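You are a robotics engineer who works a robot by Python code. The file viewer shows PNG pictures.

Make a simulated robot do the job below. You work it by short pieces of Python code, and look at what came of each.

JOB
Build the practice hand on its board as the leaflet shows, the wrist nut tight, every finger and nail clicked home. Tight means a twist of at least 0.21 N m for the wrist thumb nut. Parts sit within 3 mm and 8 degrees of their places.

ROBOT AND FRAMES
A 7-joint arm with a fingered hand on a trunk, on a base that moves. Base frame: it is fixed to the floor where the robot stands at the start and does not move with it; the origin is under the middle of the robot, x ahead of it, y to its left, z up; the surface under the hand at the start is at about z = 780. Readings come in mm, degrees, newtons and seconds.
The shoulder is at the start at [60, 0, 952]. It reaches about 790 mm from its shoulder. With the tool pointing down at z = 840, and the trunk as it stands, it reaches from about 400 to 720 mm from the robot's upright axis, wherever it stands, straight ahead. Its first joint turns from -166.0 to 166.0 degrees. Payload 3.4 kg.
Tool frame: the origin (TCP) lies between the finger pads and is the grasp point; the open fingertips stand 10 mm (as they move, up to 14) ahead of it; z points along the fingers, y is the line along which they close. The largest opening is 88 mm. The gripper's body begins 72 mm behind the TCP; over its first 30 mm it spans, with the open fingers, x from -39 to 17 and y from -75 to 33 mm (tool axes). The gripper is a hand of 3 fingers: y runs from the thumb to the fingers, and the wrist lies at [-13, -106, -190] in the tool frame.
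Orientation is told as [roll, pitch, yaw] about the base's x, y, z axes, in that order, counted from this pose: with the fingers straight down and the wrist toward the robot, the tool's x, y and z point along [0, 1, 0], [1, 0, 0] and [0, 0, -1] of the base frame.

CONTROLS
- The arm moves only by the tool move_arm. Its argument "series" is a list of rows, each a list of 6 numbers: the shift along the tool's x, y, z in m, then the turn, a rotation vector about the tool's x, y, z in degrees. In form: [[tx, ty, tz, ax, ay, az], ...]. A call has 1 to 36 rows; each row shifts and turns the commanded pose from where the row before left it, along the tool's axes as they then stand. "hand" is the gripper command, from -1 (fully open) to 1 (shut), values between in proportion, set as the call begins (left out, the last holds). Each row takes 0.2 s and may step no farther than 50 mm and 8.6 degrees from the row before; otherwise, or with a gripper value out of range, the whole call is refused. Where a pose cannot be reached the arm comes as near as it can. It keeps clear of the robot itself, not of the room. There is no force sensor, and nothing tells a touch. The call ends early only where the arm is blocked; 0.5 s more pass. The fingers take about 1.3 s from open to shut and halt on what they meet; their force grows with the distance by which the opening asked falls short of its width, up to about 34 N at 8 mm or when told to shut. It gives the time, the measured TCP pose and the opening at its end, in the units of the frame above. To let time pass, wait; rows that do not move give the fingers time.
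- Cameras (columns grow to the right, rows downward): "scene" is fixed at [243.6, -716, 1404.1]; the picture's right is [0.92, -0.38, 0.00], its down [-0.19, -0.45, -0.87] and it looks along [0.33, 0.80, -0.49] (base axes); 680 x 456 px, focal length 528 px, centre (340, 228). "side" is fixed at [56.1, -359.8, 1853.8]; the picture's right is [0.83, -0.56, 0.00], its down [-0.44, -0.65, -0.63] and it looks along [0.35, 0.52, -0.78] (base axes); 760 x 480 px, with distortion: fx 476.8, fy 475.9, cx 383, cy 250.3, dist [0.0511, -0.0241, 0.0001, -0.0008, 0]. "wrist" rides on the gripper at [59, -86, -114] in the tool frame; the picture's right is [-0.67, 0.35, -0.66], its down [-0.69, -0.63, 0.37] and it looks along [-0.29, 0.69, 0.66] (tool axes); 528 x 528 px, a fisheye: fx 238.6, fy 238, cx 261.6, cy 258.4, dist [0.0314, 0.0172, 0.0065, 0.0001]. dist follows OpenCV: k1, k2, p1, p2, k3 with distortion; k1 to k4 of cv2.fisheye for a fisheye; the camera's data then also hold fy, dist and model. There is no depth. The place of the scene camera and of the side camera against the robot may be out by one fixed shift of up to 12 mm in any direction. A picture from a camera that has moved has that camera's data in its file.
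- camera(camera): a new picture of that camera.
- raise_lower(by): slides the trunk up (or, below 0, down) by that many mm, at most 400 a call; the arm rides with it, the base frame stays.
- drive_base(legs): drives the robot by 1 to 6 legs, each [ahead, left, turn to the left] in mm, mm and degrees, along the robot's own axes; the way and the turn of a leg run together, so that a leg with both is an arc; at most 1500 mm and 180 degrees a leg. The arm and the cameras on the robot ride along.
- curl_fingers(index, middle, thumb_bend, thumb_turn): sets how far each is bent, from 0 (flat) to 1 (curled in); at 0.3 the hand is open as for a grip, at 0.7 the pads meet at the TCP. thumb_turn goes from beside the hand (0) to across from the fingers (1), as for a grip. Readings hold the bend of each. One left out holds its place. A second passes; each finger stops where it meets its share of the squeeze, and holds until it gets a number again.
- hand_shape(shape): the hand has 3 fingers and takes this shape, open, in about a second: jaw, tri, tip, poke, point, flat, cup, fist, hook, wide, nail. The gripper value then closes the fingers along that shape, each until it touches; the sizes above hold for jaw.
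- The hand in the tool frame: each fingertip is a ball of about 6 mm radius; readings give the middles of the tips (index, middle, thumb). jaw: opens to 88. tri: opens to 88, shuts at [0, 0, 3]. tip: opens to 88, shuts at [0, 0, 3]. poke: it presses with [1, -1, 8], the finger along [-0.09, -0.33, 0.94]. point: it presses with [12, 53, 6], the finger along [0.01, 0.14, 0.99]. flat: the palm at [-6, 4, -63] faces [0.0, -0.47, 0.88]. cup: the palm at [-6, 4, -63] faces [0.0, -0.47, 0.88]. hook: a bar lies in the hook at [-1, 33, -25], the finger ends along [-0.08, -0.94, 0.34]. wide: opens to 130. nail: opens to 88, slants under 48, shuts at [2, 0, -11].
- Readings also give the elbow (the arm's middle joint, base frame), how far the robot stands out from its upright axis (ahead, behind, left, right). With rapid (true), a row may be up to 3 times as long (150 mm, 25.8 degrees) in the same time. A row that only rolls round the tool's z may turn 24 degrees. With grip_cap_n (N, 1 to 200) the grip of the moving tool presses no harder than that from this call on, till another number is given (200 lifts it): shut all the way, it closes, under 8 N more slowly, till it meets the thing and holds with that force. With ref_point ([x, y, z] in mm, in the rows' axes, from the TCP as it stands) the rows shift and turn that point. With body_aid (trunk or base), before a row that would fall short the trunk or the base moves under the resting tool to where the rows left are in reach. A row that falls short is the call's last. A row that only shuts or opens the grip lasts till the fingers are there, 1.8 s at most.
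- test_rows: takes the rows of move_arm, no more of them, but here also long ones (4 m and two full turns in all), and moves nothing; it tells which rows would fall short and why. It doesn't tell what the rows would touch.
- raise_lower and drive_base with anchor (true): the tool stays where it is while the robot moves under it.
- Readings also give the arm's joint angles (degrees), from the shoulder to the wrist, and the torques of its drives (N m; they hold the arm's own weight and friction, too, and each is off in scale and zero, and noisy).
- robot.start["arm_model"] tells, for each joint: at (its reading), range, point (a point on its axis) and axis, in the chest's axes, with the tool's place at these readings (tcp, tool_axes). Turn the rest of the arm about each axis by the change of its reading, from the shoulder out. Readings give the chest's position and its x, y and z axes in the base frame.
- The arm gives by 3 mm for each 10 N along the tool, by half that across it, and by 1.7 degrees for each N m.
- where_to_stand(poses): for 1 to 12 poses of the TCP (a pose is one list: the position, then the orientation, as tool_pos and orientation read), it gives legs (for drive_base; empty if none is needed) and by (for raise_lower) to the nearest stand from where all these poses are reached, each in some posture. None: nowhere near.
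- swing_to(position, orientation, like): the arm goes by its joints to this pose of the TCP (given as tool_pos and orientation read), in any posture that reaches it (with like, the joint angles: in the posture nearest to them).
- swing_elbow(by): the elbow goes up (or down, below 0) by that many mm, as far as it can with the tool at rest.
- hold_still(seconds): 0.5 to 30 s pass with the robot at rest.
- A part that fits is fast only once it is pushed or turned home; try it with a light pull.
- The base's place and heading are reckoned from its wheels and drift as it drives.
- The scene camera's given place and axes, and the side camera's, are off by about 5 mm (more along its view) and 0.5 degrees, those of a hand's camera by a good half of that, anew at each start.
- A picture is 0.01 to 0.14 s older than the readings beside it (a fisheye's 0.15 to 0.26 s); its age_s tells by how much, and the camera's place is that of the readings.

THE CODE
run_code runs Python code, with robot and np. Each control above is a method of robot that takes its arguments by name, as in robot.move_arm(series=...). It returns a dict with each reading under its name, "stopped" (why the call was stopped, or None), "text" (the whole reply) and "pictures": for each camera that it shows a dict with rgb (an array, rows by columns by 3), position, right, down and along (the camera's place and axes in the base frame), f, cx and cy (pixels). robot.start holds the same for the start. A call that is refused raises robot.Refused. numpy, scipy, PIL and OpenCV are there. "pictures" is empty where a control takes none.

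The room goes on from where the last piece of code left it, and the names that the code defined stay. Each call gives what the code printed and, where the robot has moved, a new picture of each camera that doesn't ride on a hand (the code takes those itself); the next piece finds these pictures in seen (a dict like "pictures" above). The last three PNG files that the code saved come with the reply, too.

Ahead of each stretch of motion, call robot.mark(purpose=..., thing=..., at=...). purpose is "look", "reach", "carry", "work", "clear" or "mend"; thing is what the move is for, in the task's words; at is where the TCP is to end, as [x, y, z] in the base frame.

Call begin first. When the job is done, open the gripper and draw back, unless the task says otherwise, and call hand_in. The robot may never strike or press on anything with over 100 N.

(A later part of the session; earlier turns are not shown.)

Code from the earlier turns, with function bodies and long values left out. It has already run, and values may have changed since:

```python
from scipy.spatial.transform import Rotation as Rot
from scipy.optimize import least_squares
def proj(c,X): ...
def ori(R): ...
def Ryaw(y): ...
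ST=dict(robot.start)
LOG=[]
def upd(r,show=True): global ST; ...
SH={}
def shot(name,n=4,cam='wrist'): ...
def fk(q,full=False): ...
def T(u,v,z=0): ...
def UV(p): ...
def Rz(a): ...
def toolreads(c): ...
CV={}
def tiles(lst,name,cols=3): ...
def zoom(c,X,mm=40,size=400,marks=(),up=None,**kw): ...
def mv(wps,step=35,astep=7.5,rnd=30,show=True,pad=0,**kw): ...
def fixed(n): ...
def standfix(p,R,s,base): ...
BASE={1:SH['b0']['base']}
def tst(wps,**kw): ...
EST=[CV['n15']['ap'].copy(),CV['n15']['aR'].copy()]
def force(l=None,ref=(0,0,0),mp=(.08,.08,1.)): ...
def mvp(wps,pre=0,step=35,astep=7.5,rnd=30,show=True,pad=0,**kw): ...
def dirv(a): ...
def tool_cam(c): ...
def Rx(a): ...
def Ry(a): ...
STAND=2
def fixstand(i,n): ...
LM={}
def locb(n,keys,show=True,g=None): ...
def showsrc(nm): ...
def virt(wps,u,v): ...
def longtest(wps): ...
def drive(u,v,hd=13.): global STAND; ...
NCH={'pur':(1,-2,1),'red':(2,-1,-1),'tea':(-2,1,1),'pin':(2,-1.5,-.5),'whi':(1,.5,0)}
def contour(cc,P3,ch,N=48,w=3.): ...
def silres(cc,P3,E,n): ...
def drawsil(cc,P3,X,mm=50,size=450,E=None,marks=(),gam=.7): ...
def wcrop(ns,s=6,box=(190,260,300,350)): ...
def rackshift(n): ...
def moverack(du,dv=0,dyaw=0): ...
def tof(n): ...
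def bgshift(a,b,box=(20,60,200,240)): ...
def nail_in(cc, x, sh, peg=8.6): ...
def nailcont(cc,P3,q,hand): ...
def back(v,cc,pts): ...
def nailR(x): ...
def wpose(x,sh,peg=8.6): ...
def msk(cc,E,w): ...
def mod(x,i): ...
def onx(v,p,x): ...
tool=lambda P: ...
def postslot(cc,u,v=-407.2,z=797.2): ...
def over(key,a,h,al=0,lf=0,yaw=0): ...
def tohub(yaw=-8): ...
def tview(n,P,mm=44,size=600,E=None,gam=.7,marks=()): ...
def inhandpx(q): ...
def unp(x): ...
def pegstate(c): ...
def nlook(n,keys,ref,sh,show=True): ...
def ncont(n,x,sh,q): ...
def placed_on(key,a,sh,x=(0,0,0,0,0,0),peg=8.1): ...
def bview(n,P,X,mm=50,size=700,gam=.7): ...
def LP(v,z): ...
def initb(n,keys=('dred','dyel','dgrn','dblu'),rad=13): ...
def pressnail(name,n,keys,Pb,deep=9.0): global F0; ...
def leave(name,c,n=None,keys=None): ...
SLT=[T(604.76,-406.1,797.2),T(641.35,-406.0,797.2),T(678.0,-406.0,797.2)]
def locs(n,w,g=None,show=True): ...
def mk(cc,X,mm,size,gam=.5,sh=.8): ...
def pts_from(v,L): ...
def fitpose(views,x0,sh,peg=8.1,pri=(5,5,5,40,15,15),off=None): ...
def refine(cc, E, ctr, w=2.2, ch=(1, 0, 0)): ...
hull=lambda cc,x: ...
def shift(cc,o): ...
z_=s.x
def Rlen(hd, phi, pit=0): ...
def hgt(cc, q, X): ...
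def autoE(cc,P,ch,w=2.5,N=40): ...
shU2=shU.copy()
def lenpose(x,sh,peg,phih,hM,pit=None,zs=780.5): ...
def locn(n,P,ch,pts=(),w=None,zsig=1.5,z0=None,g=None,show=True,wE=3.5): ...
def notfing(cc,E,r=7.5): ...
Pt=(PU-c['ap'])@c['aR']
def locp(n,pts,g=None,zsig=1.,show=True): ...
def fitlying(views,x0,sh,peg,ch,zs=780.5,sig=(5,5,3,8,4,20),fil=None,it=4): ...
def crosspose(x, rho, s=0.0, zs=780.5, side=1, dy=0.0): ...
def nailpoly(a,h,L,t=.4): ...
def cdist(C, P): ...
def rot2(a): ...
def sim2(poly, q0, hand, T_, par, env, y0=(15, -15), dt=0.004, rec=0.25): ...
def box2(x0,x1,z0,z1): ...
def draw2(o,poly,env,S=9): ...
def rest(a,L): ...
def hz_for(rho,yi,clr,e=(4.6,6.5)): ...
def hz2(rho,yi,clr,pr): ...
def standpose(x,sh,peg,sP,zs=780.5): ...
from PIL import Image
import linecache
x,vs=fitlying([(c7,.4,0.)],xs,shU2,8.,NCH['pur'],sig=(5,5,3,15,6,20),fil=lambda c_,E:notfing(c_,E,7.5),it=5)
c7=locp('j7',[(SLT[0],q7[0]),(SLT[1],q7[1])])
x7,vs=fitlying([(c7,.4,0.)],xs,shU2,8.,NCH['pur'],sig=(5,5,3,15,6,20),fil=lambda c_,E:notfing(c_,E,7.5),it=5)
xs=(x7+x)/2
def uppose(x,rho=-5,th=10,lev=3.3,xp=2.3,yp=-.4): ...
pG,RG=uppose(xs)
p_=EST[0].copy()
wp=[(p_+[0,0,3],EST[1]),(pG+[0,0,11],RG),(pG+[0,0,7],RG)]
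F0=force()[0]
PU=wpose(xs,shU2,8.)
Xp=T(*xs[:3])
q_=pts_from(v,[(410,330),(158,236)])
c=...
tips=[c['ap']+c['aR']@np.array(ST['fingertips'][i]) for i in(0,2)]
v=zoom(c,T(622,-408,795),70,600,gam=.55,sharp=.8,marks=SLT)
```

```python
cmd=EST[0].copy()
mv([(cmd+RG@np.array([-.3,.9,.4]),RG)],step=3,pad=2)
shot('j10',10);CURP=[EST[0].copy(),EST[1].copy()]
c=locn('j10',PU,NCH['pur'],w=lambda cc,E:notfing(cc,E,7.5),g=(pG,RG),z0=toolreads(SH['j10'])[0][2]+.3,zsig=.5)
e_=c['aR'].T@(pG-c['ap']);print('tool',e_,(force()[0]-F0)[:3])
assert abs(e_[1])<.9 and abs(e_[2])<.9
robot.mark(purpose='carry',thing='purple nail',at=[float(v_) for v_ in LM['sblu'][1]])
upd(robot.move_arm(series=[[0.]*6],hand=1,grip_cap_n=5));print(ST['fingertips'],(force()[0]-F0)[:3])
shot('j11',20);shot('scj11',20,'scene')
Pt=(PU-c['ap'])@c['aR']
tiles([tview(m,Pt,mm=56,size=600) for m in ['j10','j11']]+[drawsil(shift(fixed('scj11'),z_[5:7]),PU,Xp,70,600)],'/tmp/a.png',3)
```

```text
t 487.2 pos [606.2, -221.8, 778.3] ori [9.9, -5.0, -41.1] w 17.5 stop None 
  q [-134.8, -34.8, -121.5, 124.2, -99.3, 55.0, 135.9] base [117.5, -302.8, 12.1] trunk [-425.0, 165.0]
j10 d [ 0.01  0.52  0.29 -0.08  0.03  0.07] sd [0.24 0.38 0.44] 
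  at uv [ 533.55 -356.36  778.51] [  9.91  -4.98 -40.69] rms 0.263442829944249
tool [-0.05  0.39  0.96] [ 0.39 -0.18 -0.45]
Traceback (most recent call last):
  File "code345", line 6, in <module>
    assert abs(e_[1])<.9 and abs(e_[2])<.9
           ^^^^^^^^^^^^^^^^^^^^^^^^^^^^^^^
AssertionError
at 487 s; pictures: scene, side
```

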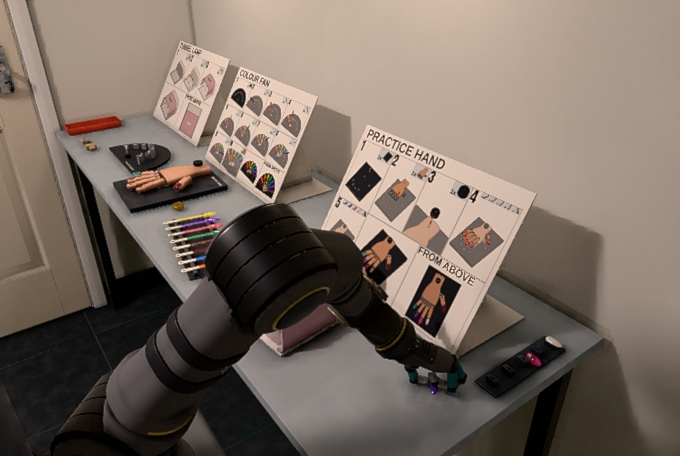

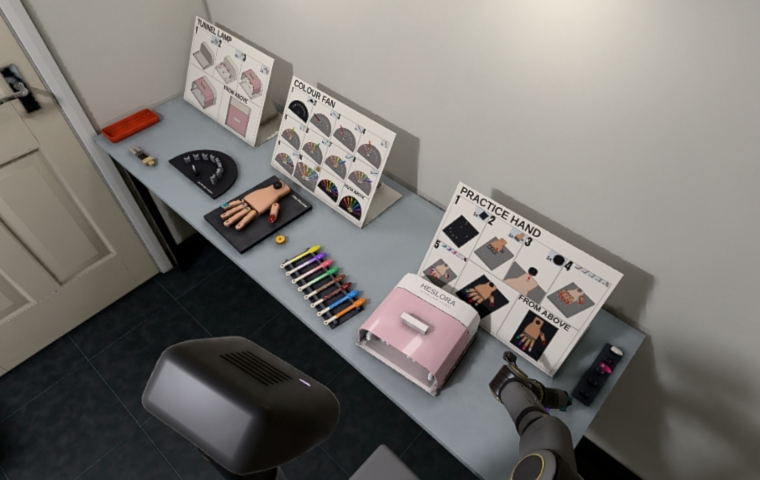

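```python
robot.mark(purpose='carry',thing='purple nail',at=[float(v_) for v_ in LM['sblu'][1]])
upd(robot.move_arm(series=[[0.,.0001,.0005,0,0,0],[0.]*6,[0.]*6,[0.]*6],hand=1,grip_cap_n=5));EST[0]=EST[0]+RG@np.array([0,.1,.5]);print(ST['fingertips'],(force()[0]-F0)[:3])
shot('j11',20);shot('scj11',20,'scene')
Pt=(PU-c['ap'])@c['aR']
tiles([tview(m,Pt,mm=56,size=600) for m in ['j10','j11']]+[drawsil(shift(fixed('scj11'),z_[5:7]),PU,Xp,70,600)],'/tmp/a.png',3)
```

```text
t 488.8 pos [606.7, -221.8, 778.2] ori [10.0, -5.1, -41.1] w 7.0 stop None 
  q [-134.9, -35.0, -121.6, 124.1, -99.4, 55.1, 135.9] base [117.5, -302.8, 12.1] trunk [-425.0, 165.0]
[[3.4, 6.7, -10.6], [-6.8, -2.9, -45.8], [2.2, -11.9, -10.6]] [-0.9   0.01 -2.08]
at 489 s; pictures: scene, side, a.png
```

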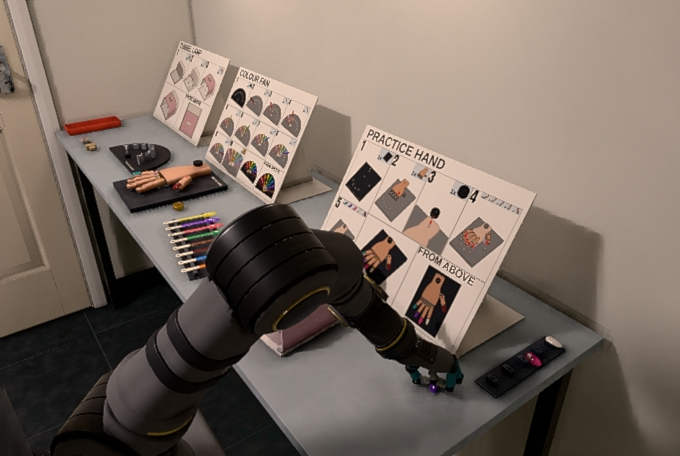

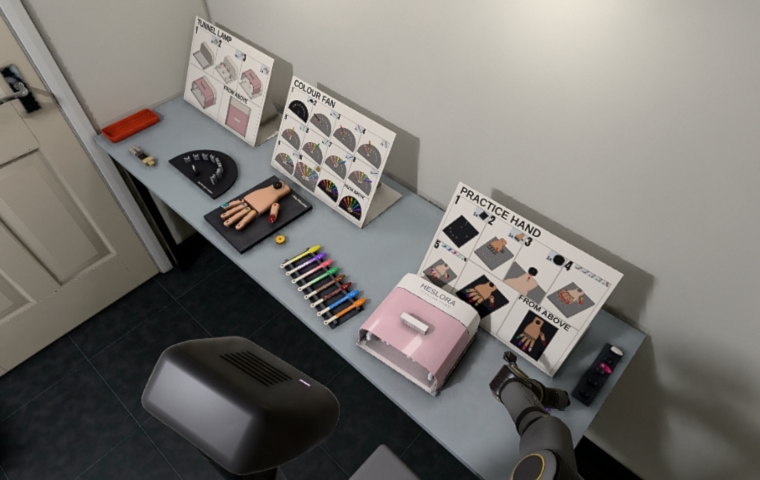

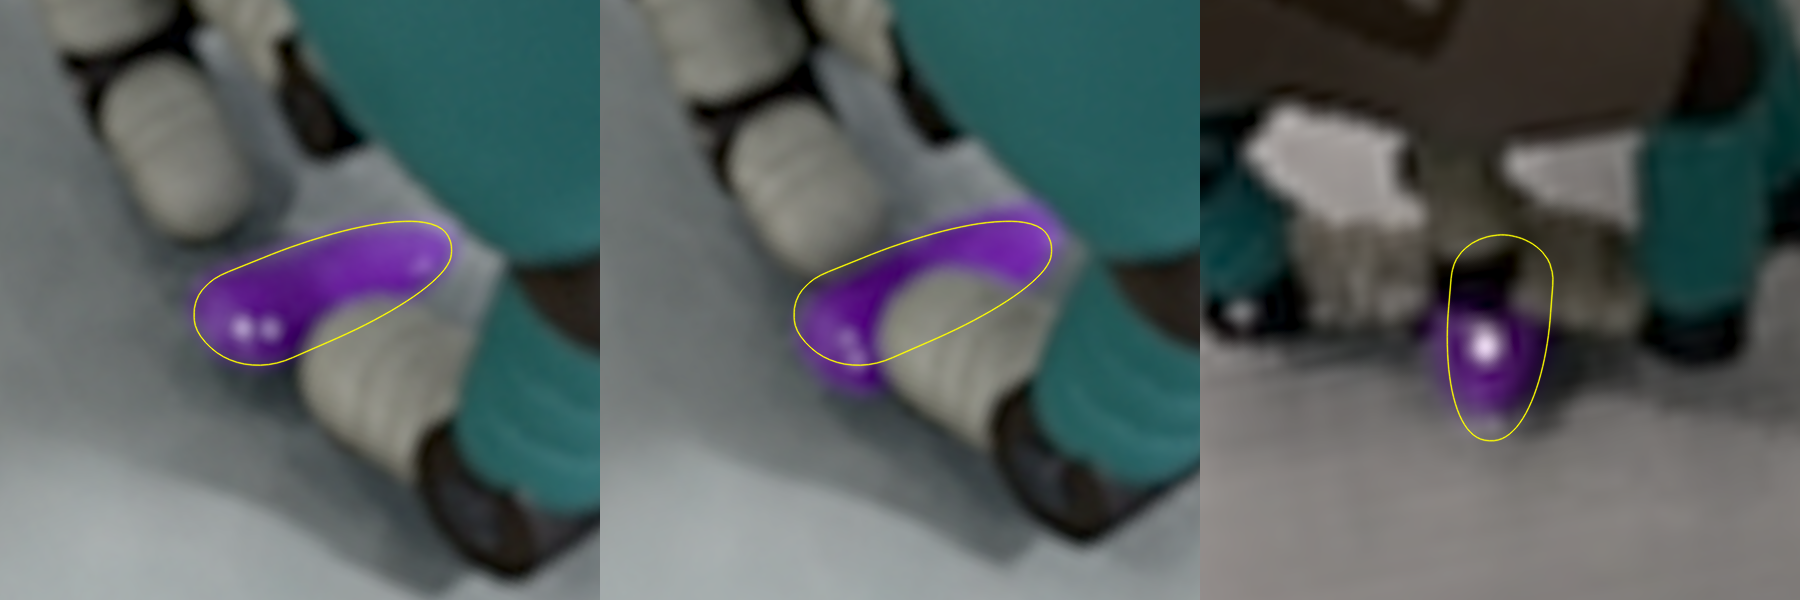

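```python
def fitin(n,x0,sh,peg,ch,r=7.0,sig=(3,1.0,3,15,12,8),it=5,extra=()):
    global CURP
    cc=tool_cam(SH[n]);cc['ap']=np.zeros(3);cc['aR']=np.eye(3);x=np.array(x0,float);x0=x.copy()
    for _ in range(it):
        P=nail_in(cc,x,sh,peg);E,nn,ct=contour(cc,P,ch,N=48,w=3.);E=E[ct>.5*np.percentile(ct,75)];ok=np.ones(len(E),bool)
        for i,rr in((0,r-1),(2,r)):
            for k_ in(0,3,6,9):
                Xb=SH[n]['tips'][i]+[0,np.sign(SH[n]['tips'][i][1])*k_,0];q=proj(cc,Xb);ok&=np.linalg.norm(E-q,axis=1)>rr*238/np.linalg.norm(cc['position']-Xb)
        E=E[ok]
        s=least_squares(lambda z:np.r_[silres(cc,nail_in(cc,z,sh,peg),E,None)/.35,(z-x0)/sig],x,loss='soft_l1');x=s.x
    print(n,'in hand',x,'sd',np.sqrt(np.diag(np.linalg.inv(s.jac.T@s.jac))),'rms',np.std(silres(cc,nail_in(cc,x,sh,peg),E,None)));return x,nail_in(cc,x,sh,peg),E
xi,Pi,Ei=fitin('j11',[2.3,-2,-6,0,8,0],shU2,8.,NCH['pur'])
tiles([tview('j11',Pi,mm=50,size=700,E=Ei)],'/tmp/a.png',1)
```

```text
j11 in hand [ 2.86 -1.95 -6.32 -0.7   9.    0.05] sd [0.5  0.85 1.03 2.35 1.77 1.64] rms 0.289423675205005
at 489 s; pictures: a.png
```

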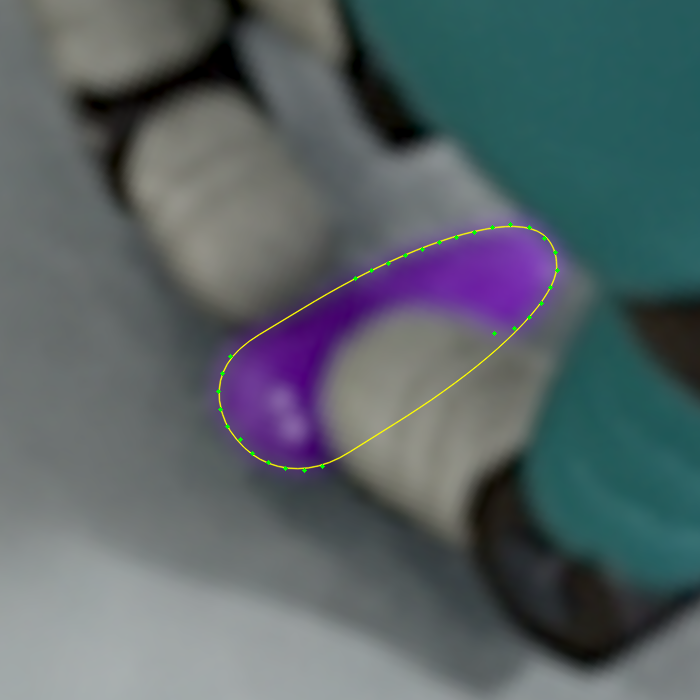

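```python
p_=EST[0].copy()
mv([(p_+[0,0,1.2],RG),(p_+[0,0,3],RG),(p_+[0,0,7],RG)],step=1.8,rnd=0,pad=2)
shot('j12',20);shot('scj12',20,'scene');print(ST['fingertips'],(force()[0]-F0)[:3])
xi,Pi,Ei=fitin('j12',[2.8,-2,-5.8,0,2,0],shU2,8.,NCH['pur'])
tiles([tview('j12',Pi,mm=50,size=700,E=Ei),drawsil(shift(fixed('scj12'),z_[5:7]),PU,Xp+[0,0,5],70,700)],'/tmp/a.png',2)
```

```text
t 490.3 pos [605.5, -223.7, 783.6] ori [9.9, -5.0, -41.1] w 5.2 stop None 
  q [-134.2, -34.0, -120.6, 124.1, -98.1, 54.9, 134.8] base [117.5, -302.8, 12.1] trunk [-425.0, 165.0]
[[3.1, 6.9, -10.3], [-6.7, -2.8, -48.4], [2.2, -11.9, -10.6]] [-0.19  0.14  0.51]
j12 in hand [ 2.93 -1.8  -5.27 -5.49  8.6  -3.41] sd [0.51 0.87 1.07 2.44 2.1  1.99] rms 0.2731968140973222
at 490 s; pictures: scene, side, a.png
```

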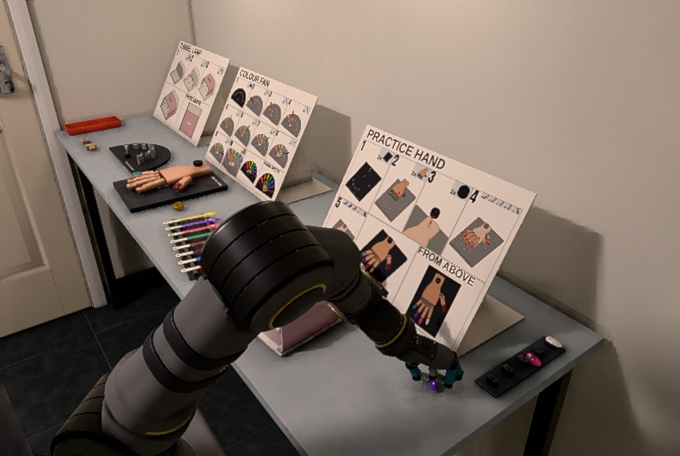

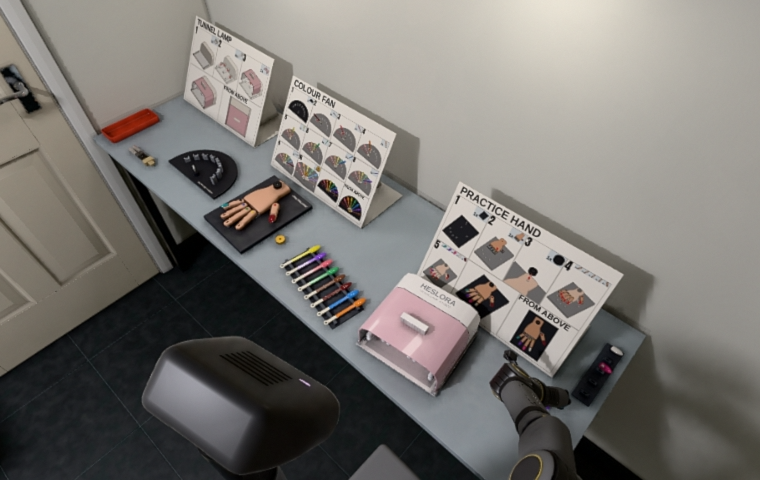

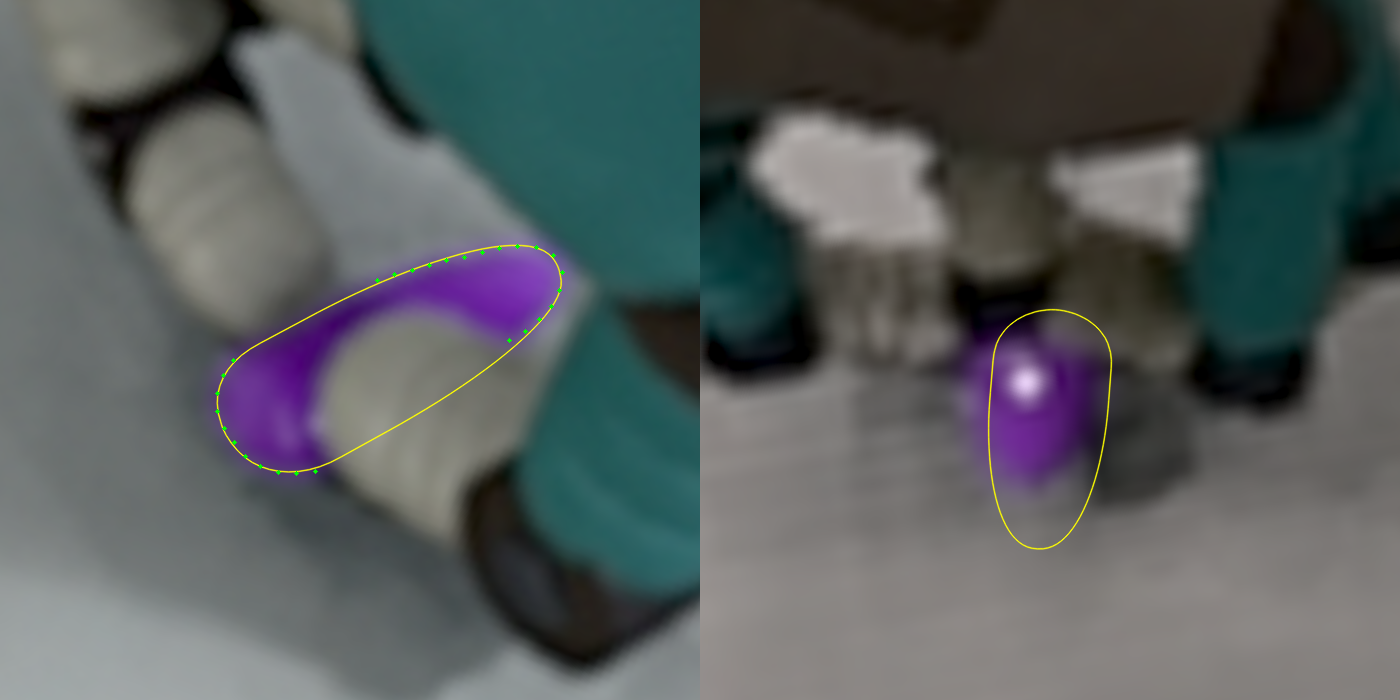

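```python
ks=sorted([int(k[4:]) for k in linecache.cache.keys() if k.startswith('code') and k[4:].isdigit()])
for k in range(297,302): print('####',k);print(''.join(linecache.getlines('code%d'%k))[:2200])
KS,AS='sblu',182.2
rebase_ok=True
print('EST',UV(EST[0]))
hub=(T(515,-275,965),-35)
wpC=[(EST[0]+[0,0,25],EST[1]),(T(520,-335,880),-40),hub]
tst(wpC,step=40)
pB,RB=over(KS,AS,17)
longtest(wpC+virt([(T(585,440+50,965),-35),(pB+[25,-30,55],RB),(pB,RB),(pB-[0,0,17],RB)],70,440))
```

```text
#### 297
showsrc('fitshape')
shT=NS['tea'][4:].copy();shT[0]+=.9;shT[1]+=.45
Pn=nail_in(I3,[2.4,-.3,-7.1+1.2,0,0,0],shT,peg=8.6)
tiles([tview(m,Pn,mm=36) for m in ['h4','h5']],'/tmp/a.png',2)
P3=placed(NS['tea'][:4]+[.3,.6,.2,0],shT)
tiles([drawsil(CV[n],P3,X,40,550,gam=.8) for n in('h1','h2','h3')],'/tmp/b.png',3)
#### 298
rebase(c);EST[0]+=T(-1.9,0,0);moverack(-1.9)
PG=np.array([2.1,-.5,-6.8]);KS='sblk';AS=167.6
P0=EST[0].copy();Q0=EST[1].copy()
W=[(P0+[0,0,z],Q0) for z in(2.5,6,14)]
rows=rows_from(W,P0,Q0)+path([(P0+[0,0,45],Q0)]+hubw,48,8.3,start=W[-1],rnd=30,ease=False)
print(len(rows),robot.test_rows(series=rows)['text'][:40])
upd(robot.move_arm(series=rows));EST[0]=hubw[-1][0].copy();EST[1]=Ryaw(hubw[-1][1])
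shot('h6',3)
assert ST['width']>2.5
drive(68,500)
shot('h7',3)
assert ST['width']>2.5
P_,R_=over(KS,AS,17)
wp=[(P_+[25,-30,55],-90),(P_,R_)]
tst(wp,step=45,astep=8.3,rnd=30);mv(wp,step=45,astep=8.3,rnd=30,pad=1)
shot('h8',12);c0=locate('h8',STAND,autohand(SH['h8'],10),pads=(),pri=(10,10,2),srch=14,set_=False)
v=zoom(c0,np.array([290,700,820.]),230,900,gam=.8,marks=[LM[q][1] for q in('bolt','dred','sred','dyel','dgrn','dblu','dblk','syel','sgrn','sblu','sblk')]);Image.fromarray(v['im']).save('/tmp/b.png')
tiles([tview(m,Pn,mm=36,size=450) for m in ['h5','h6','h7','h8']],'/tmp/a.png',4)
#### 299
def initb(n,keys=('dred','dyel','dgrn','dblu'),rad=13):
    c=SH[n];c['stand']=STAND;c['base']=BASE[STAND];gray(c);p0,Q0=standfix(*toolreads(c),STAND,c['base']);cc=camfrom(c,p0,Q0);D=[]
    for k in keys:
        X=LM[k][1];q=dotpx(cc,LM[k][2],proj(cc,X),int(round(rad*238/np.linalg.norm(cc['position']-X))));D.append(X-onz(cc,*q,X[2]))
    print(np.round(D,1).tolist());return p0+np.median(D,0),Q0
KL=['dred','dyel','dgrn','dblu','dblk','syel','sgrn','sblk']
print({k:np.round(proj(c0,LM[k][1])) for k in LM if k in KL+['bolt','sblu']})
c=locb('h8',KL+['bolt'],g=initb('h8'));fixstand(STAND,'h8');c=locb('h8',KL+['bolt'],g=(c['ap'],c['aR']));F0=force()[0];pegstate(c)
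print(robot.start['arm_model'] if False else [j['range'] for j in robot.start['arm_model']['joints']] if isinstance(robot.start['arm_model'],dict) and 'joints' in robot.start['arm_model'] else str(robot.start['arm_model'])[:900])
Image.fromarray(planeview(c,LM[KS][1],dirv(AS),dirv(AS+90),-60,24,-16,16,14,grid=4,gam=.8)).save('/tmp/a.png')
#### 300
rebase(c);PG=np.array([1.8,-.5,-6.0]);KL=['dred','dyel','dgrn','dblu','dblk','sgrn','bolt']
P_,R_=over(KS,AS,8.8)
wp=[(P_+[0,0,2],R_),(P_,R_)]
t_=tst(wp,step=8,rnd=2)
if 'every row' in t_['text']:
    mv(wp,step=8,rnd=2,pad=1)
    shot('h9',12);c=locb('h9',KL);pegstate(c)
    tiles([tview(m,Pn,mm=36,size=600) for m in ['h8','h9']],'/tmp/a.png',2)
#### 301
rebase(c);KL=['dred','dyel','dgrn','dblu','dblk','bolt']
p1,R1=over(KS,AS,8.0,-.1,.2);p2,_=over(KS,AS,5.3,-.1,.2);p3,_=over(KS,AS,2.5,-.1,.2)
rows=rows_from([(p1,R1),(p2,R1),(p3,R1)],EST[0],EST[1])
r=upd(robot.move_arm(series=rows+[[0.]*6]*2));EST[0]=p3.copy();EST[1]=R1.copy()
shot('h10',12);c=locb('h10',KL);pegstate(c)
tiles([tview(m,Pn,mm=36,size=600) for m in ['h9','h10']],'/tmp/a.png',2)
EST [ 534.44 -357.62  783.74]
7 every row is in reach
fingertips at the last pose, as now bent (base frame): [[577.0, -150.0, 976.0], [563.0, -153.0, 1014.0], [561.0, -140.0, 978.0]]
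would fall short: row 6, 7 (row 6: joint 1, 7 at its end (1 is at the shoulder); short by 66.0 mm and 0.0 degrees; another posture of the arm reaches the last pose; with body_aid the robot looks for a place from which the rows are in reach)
at 490 s; pictures: scene, side
```

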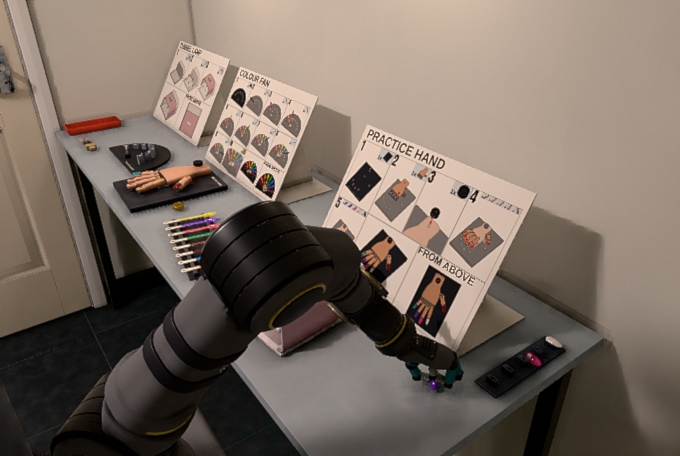

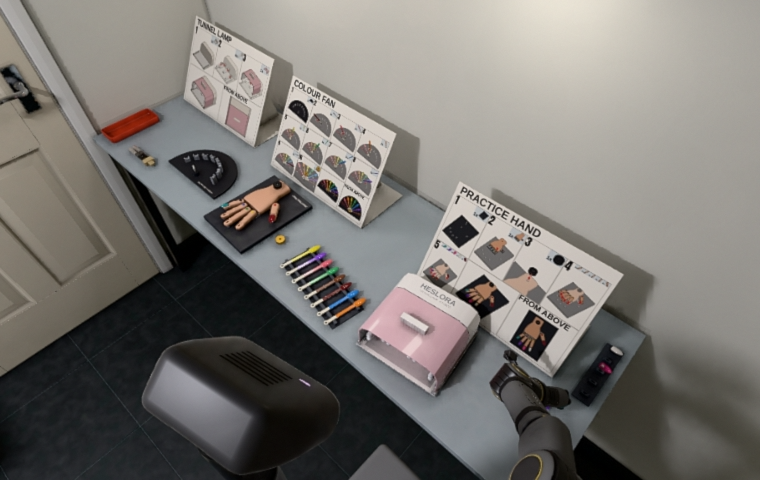

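```python
for l in LOG:
    if 'joint angles' in l and 398<l['time_s']<480: print(l['time_s'],l['tool_pos'],l['orientation'][2],l['joint angles'],l['robot x, y, heading'][:2]) if int(l['time_s']*10)%3==0 or l['tool_pos'][2]>900 else None
for u_,v_ in[(70,380),(70,480),(70,520),(70,560),(70,620),(20,500),(0,560)]:
    print(u_,v_,end=' ')
    longtest(wpC+virt([(T(u_+480,v_+50,965),-35),(pB+[25,-30,55],RB),(pB,RB),(pB-[0,0,17],RB)],u_,v_))
```

```text
410.4 [449.7, 436.2, 965.1] -15.2 [42.0, -9.4, 45.4, 113.8, -18.9, 42.9, 43.9] [-6.2, 328.9]
413.8 [567.0, -128.9, 965.1] -15.9 [42.1, -9.4, 45.5, 113.8, -19.0, 42.9, 44.0] [112.3, -234.0]
417.6 [756.5, -248.7, 796.5] 12.8 [36.3, 46.5, 24.1, 76.8, -6.0, 24.6, -19.8] [112.2, -233.8]
426.5 [561.9, -153.3, 965.0] -35.2 [24.4, -4.8, 31.6, 111.5, -34.0, 55.1, 71.3] [112.2, -233.8]
430.7 [409.7, 590.1, 965.4] -35.2 [24.4, -4.7, 31.5, 111.4, -34.0, 55.1, 71.2] [-40.2, 513.0]
434.4 [239.7, 740.0, 819.3] -102.9 [-12.6, 27.0, 33.5, 105.6, -24.0, 89.4, 172.0] [-40.1, 512.8]
438.3 [238.7, 738.3, 820.0] -102.7 [-12.8, 26.4, 33.3, 106.2, -23.8, 89.3, 172.1] [-40.1, 512.7]
444.5 [416.9, 619.0, 966.1] -16.0 [6.3, -5.7, 13.5, 112.8, -28.4, 45.4, 51.3] [-40.1, 512.8]
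448.9 [576.0, -203.4, 965.6] -16.8 [6.3, -5.7, 13.5, 112.8, -28.4, 45.4, 51.4] [117.5, -302.9]
453.0 [792.8, -235.0, 789.9] 12.6 [14.8, 51.7, 8.5, 65.3, 1.9, 26.6, -13.8] [117.5, -302.8]
458.4 [791.9, -236.0, 809.2] 12.6 [14.7, 49.6, 8.4, 65.0, 2.0, 29.0, -13.4] [117.5, -302.8]
461.7 [528.6, -264.0, 808.1] -77.1 [-54.8, 22.4, -49.3, 119.8, -25.4, 52.6, 113.0] [117.5, -302.8]
471.6 [600.0, -233.8, 777.7] 107.9 [-101.2, -70.9, -102.7, 106.0, -29.6, 46.4, -105.3] [117.5, -302.8]
474.9 [612.2, -229.8, 816.4] 107.5 [-114.7, -64.7, -104.1, 88.8, -25.1, 65.1, -94.1] [117.5, -302.8]
70 380 would fall short: row 5, 6, 7 (row 5: joint 1, 6 at its end (1 is at the shoulder); short by 67.0 mm and 14.0 degrees; another posture of the arm reaches the last pose; with body_aid the robot looks for a place from which the rows are in reach)

70 480 would fall short: row 6, 7 (row 6: joint 1, 7 at its end (1 is at the shoulder); short by 20.0 mm and 0.0 degrees; another posture of the arm reaches the last pose; with body_aid the robot looks for a place from which the rows are in reach)

70 520 every row is in reach

70 560 every row is in reach

70 620 every row is in reach

20 500 would fall short: row 7 (row 7: joint 1, 7 at its end (1 is at the shoulder); short by 9.0 mm and 0.0 degrees; another posture of the arm reaches the last pose; with body_aid the robot looks for a place from which the rows are in reach)

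0 560 every row is in reach
at 490 s; pictures: scene, side
```

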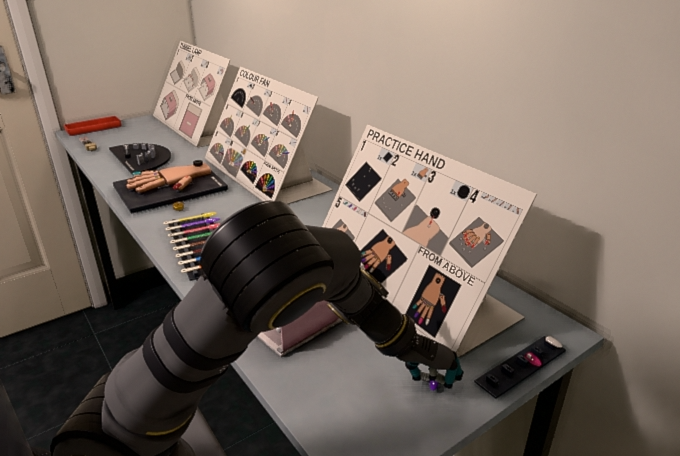

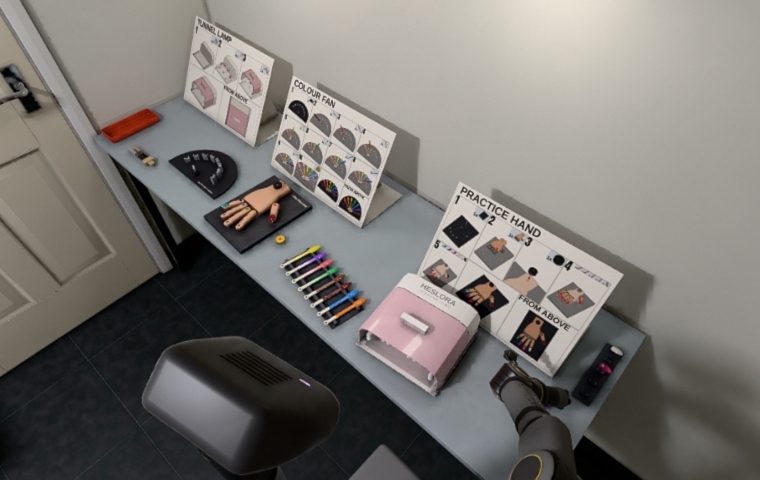

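```python
c=SH['j12'];c['stand']=STAND;c['base']=BASE[STAND];p0,Q0=standfix(*toolreads(c),STAND,c['base']);pA=p0+[.5,1.2,0];print(UV(pA),UV(EST[0]),ori(Q0))
hnd={'ap':pA,'aR':Q0};cs=shift(fixed('scj12'),z_[5:7]);cw=tool_cam(SH['j12']);cw['ap']=np.zeros(3);cw['aR']=np.eye(3)
x=xi.copy()
for _ in range(4):
    P=nail_in(hnd,x,shU2,8.);E,nn,ct=contour(cs,P,NCH['pur'],N=30,w=2.0);q0=proj(cs,pA+Q0@np.array(x[:3]));E=E[(ct>.4*np.percentile(ct,75))&(E[:,1]>q0[1]+.5)]
    s=least_squares(lambda z:np.r_[silres(cw,nail_in(cw,z[:6],shU2,8.),Ei,None)/.35,silres(shift(cs,z[6:]),nail_in(hnd,z[:6],shU2,8.),E,None)/.3,z[6:]/.5,(z[:6]-[2.5,-2,-5.8,0,3,0])/[3,.8,1,15,12,8]],np.r_[x,0,0],loss='soft_l1');x=s.x[:6]
print(s.x,np.sqrt(np.diag(np.linalg.inv(s.jac.T@s.jac))));xin=x.copy()
tiles([tview('j12',nail_in(cw,x,shU2,8.),mm=50,size=600,E=Ei),drawsil(shift(cs,s.x[6:]),nail_in(hnd,x,shU2,8.),Xp+[0,0,5],50,600,E=E)],'/tmp/a.png',2)
qa=np.array(ST['joint angles']);qb=np.array([24.4,-4.8,31.6,111.5,-34,55.1,71.3])
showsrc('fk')
for t_ in np.linspace(0,1,9):
    p,Q=fk(qa+(qb-qa)*t_)[:2];print(round(t_,2),np.round(p),np.round(Q[:,2],2))
```

```text
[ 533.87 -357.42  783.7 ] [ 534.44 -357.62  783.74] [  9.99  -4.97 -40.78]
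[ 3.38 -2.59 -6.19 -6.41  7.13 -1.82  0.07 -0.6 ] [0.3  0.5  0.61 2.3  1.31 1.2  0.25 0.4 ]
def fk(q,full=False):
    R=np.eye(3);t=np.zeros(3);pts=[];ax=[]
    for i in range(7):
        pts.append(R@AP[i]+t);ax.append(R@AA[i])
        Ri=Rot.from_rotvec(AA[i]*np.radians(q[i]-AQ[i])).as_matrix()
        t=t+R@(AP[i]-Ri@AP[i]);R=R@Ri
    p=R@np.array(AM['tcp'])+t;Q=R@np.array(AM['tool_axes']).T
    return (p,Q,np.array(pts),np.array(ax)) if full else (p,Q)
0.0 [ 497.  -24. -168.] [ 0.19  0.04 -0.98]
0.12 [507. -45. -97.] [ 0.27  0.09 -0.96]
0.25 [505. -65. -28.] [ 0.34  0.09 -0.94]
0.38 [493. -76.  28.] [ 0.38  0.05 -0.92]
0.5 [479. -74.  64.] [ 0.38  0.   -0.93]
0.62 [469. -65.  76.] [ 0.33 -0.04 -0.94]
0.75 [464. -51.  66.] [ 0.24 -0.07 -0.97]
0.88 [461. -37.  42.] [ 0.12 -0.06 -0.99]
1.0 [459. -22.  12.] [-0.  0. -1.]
at 490 s; pictures: a.png
```

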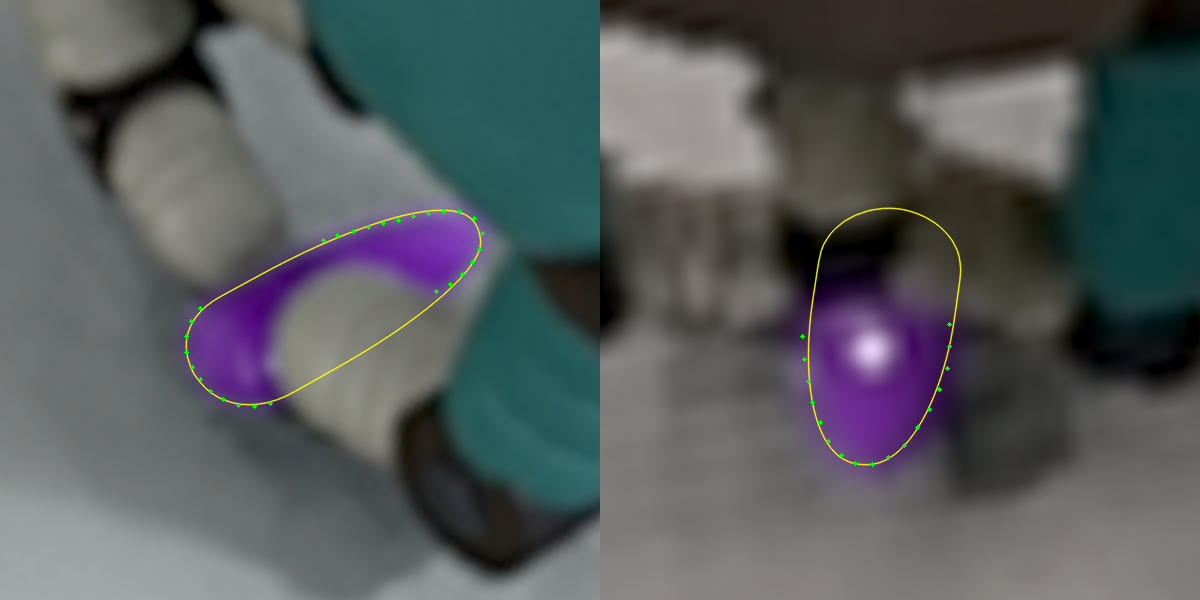

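```python
Pn=nail_in(cw,xin,shU2,8.)
p_=EST[0].copy();Q_=EST[1].copy()
mv([(p_+[0,0,10],Q_),(p_+[-8,4,70],Q_)],step=16,rnd=5)
assert ST['width']>3.
ch=np.array(ST['chest position']);A_=np.array(ST['chest axes']).T
ph=ch+A_@np.array([459,0,13.]);print(ph)
r=upd(robot.swing_to(position=[float(v_) for v_ in ph],orientation=[0,0,-35.],like=[float(v_) for v_ in qb]))
shot('j13',6);c=SH['j13'];EST[0],EST[1]=standfix(*toolreads(c),STAND,BASE[STAND]);print(UV(EST[0]),ori(EST[1]),ST['fingertips'])
tiles([tview(m,Pn,mm=44,size=500) for m in ['j12','j13']],'/tmp/a.png',2)
```

```text
t 492.3 pos [597.6, -220.6, 853.7] ori [10.0, -5.0, -41.1] w 5.1 stop None 
  q [-121.7, -21.4, -106.4, 123.5, -80.6, 52.5, 121.3] base [117.5, -302.8, 12.1] trunk [-425.0, 165.0]
[ 564.84 -207.87  964.94]
t 497.0 pos [564.1, -206.7, 964.3] ori [0.1, 0.1, -35.0] w 5.1 stop None 
  q [16.2, -3.8, 27.3, 110.6, -35.1, 56.9, 73.8] base [117.5, -302.8, 12.1] trunk [-425.0, 165.0]
[ 495.83 -332.75  964.91] [  0.16   0.14 -34.6 ] [[3.1, 6.9, -10.3], [-6.7, -2.8, -48.4], [2.2, -11.9, -10.6]]
at 497 s; pictures: scene, side, a.png
```

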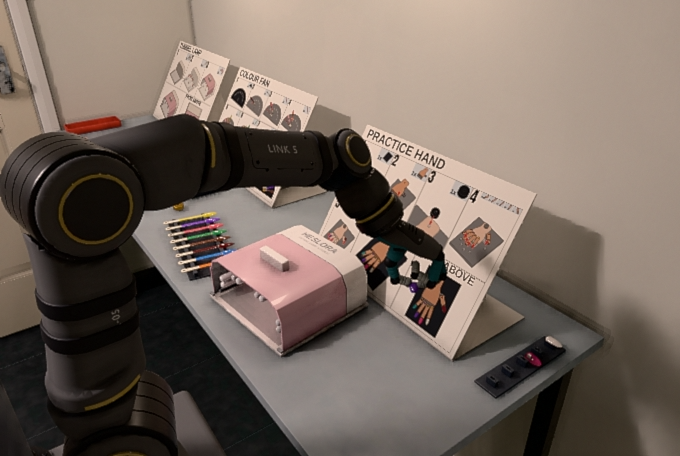

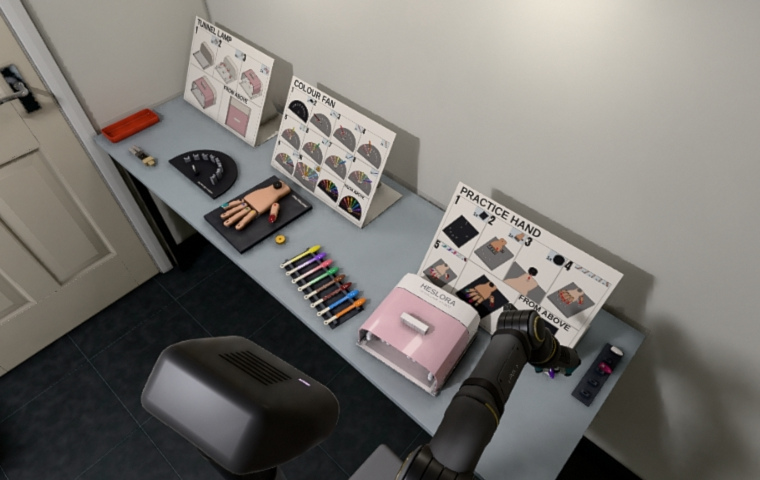

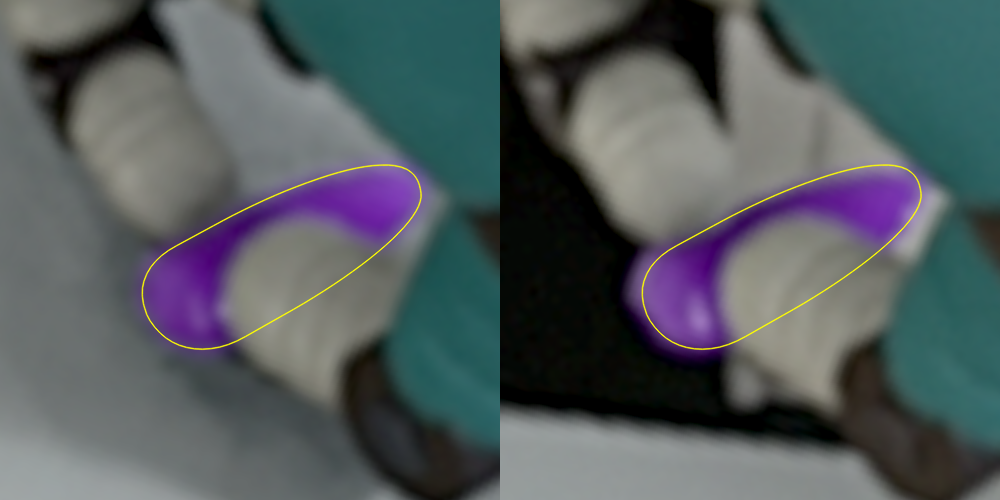

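```python
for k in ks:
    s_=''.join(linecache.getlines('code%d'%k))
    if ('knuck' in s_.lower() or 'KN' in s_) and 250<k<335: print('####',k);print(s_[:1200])
shot('scj13',20,'scene');shot('sdj13',20,'side')
c=SH['j13'];pA,QA=standfix(*toolreads(c),STAND,BASE[STAND])
def handmarks(p,Q,L): return [p+Q@np.array(l,float) for l in L]
L=[[2,-11.9,-10.6],[3,6.9,-10.3],[2,-30,-14],[2,24,-14]]
cs=shift(fixed('scj13'),z_[5:7]);cd=shift(fixed('sdj13'),[.42,-.18])
tiles([zoom(cs,pA+QA@[0,0,-15],90,700,gam=.6,marks=handmarks(pA,QA,L))['im'],zoom(shift(fixed('scj12'),z_[5:7]),hnd['ap']+hnd['aR']@[0,0,-15],90,700,gam=.6,marks=handmarks(hnd['ap'],hnd['aR'],L))['im'],zoom(tool_cam(SH['j13']),np.array([0,-8,-12.]),75,700,up=(0,0,-1),gam=.6,marks=[np.array(l,float) for l in L])['im']],'/tmp/a.png',3)
```

```text
at 497 s; pictures: none, as the robot has not moved
```

View /tmp/a.png

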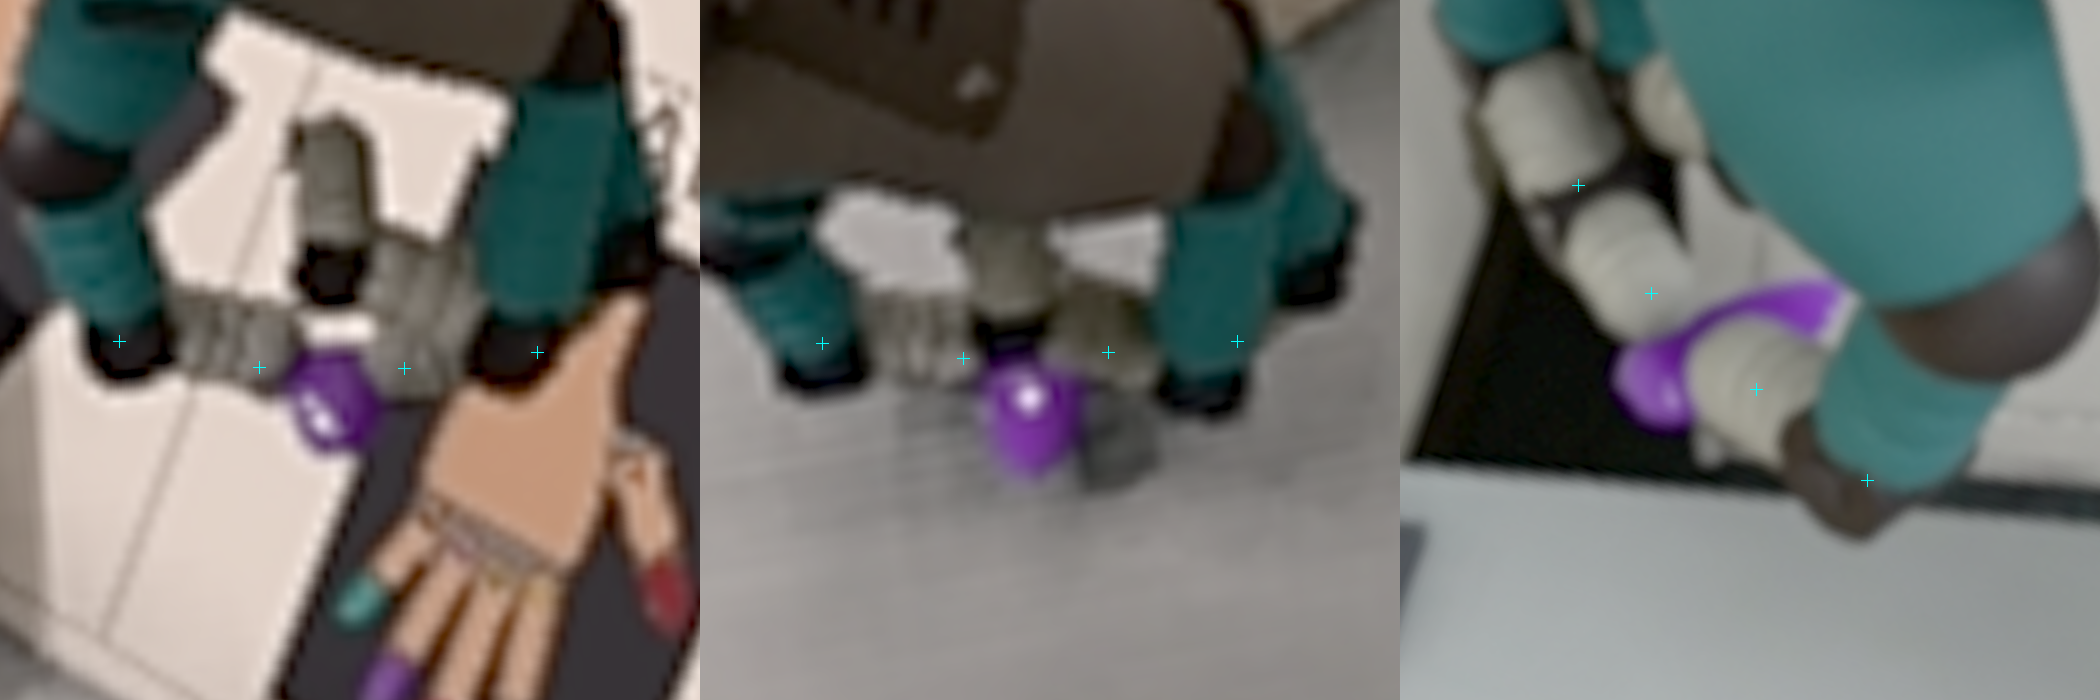

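```python
PG=np.array([3.2,-2.4,-6.0]);KS,AS='sblu',182.2
HR=dict(th=5.,rho=0.,yaw=0.)
def Qn(x): return np.array([[-1,0,0],[0,1,0],[0,0,-1.]])@Rz(x[5])@Ry(-x[4])@Rx(x[3])
def over2(h,al=0,lf=0):
    R=Ryaw(AS-270+HR['yaw'])@Ry(HR['th'])@Rx(HR['rho']);mid=PG+Qn(xin)@[0,0,-2.6];d=R@(mid-PG)
    return LM[KS][1]+[0,0,h]+al*dirv(AS)+lf*dirv(AS+90)-R@PG-[d[0],d[1],0],R
def pegstate2(c):
    X=c['ap']+c['aR']@PG;d=X-LM[KS][1];Q=c['aR']@Qn(xin);tip=d+Q@[0,0,-3.5];e=Rot.from_matrix(Rz(AS).T@Q).as_euler('ZYX',degrees=True)
    print('peg root al %.2f lf %.2f h %.2f | tip al %.2f lf %.2f'%(d@dirv(AS),d@dirv(AS+90),d[2],tip@dirv(AS),tip@dirv(AS+90)),'nail yaw,pitch(down),roll',np.round(e,1),'dF',(force()[0]-F0)[:3],'w',ST['width']);return d
HR['yaw']=2.
pB,RB=over2(17);pegstate2({'ap':pB,'aR':RB})
r=longtest(virt([(pB+[25,-30,55],RB),(pB,RB),(pB-[0,0,17],RB)],70,470))
assert r['text'].startswith('every')
robot.mark(purpose='carry',thing='purple nail',at=[float(v_) for v_ in over2(0)[0]])
drive(70,470)
shot('k0',3);assert ST['width']>2.5
wp=[(pB+[25,-30,55],Ryaw(-78)),(pB,RB)]
t_=tst(wp,step=45,astep=8.3,rnd=30);assert t_['text'].startswith('every')
mv(wp,step=45,astep=8.3,rnd=30,pad=2)
shot('k1',16)
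KL=['dred','dyel','dgrn','dblu','dblk','syel','sgrn']
c=locb('k1',KL+['bolt'],g=initb('k1'));fixstand(STAND,'k1');c=locb('k1',KL+['bolt'],g=(c['ap'],c['aR']));F0=force()[0];pegstate2(c)
v=zoom(c,np.array([270,690,820.]),190,900,gam=.8,marks=[LM[q][1] for q in('bolt','dred','sred','dyel','dgrn','dblu','dblk','syel','sgrn','sblu','sblk')]);Image.fromarray(v['im']).save('/tmp/b.png')
tiles([tview(m,Pn,mm=44,size=500) for m in ['j13','k0','k1']],'/tmp/a.png',3)
```

```text
peg root al -0.10 lf 0.30 h 17.00 | tip al 0.03 lf -0.10 nail yaw,pitch(down),roll [ 0.2 -2.1 -6.6] dF [ 0.07 -0.13 -0.37] w 5.1
every row is in reach

t 501.3 pos [416.1, 577.5, 965.3] ori [0.2, 0.2, -34.4] w 5.1 stop None 
  q [16.2, -3.7, 27.2, 110.5, -35.1, 56.9, 73.8] base [-31.1, 476.8, 12.5] trunk [-426.0, 164.0]
stand 8 [ 69.22 464.47] 12.847318935292437
8 every row is in reach
fingertips at the last pose, as now bent (base frame): [[219.0, 700.0, 837.0], [206.0, 709.0, 874.0], [217.0, 719.0, 839.0]]
t 503.5 pos [215.8, 705.7, 826.6] ori [5.0, -0.1, -86.2] w 5.0 stop None 
  q [-10.6, 20.3, 45.4, 116.6, -31.5, 85.8, 171.9] base [-31.0, 476.6, 12.5] trunk [-426.0, 164.0]
[[-4.3, 0.2, 0.0], [-4.4, -0.5, 0.0], [-4.6, -0.5, 0.0], [-4.9, -0.4, 0.0]]
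k1 d [-4.97 -0.56  0.91  0.04  0.17  0.41] sd [0.07 0.21 0.32] {'dred': (0.17, 0.06), 'dyel': (-0.01, 0.12), 'dgrn': (0.12, 0.06), 'dblu': (-0.01, 0.02), 'dblk': (-0.12, 0.02), 'syel': (0.13, -0.26), 'sgrn': (-0.7, -0.56), 'bolt': (-0.04, -0.07)} 
  at [203.86 698.81 827.56] [  4.82  -0.01 -85.41] vs est [-4.92 -0.25  1.36]
stand 8 [ -9.23 -11.     0.76] dz 0.9065484551966847
k1 d [-0.   -0.06  0.85  0.04  0.15  0.03] sd [0.07 0.2  0.31] {'dred': (0.15, 0.05), 'dyel': (-0.02, 0.11), 'dgrn': (0.13, 0.06), 'dblu': (0.0, 0.02), 'dblk': (-0.08, 0.02), 'syel': (0.1, -0.29), 'sgrn': (-0.73, -0.59), 'bolt': (-0.06, -0.06)} 
  at [203.86 698.75 827.49] [  4.84  -0.01 -85.38] vs est [-4.92 -0.32  1.3 ]
peg root al 4.84 lf 0.40 h 18.29 | tip al 4.98 lf 0.01 nail yaw,pitch(down),roll [ 0.6 -2.3 -6.6] dF [0. 0. 0.] w 5.0
at 503 s; pictures: scene, side, b.png, a.png
```

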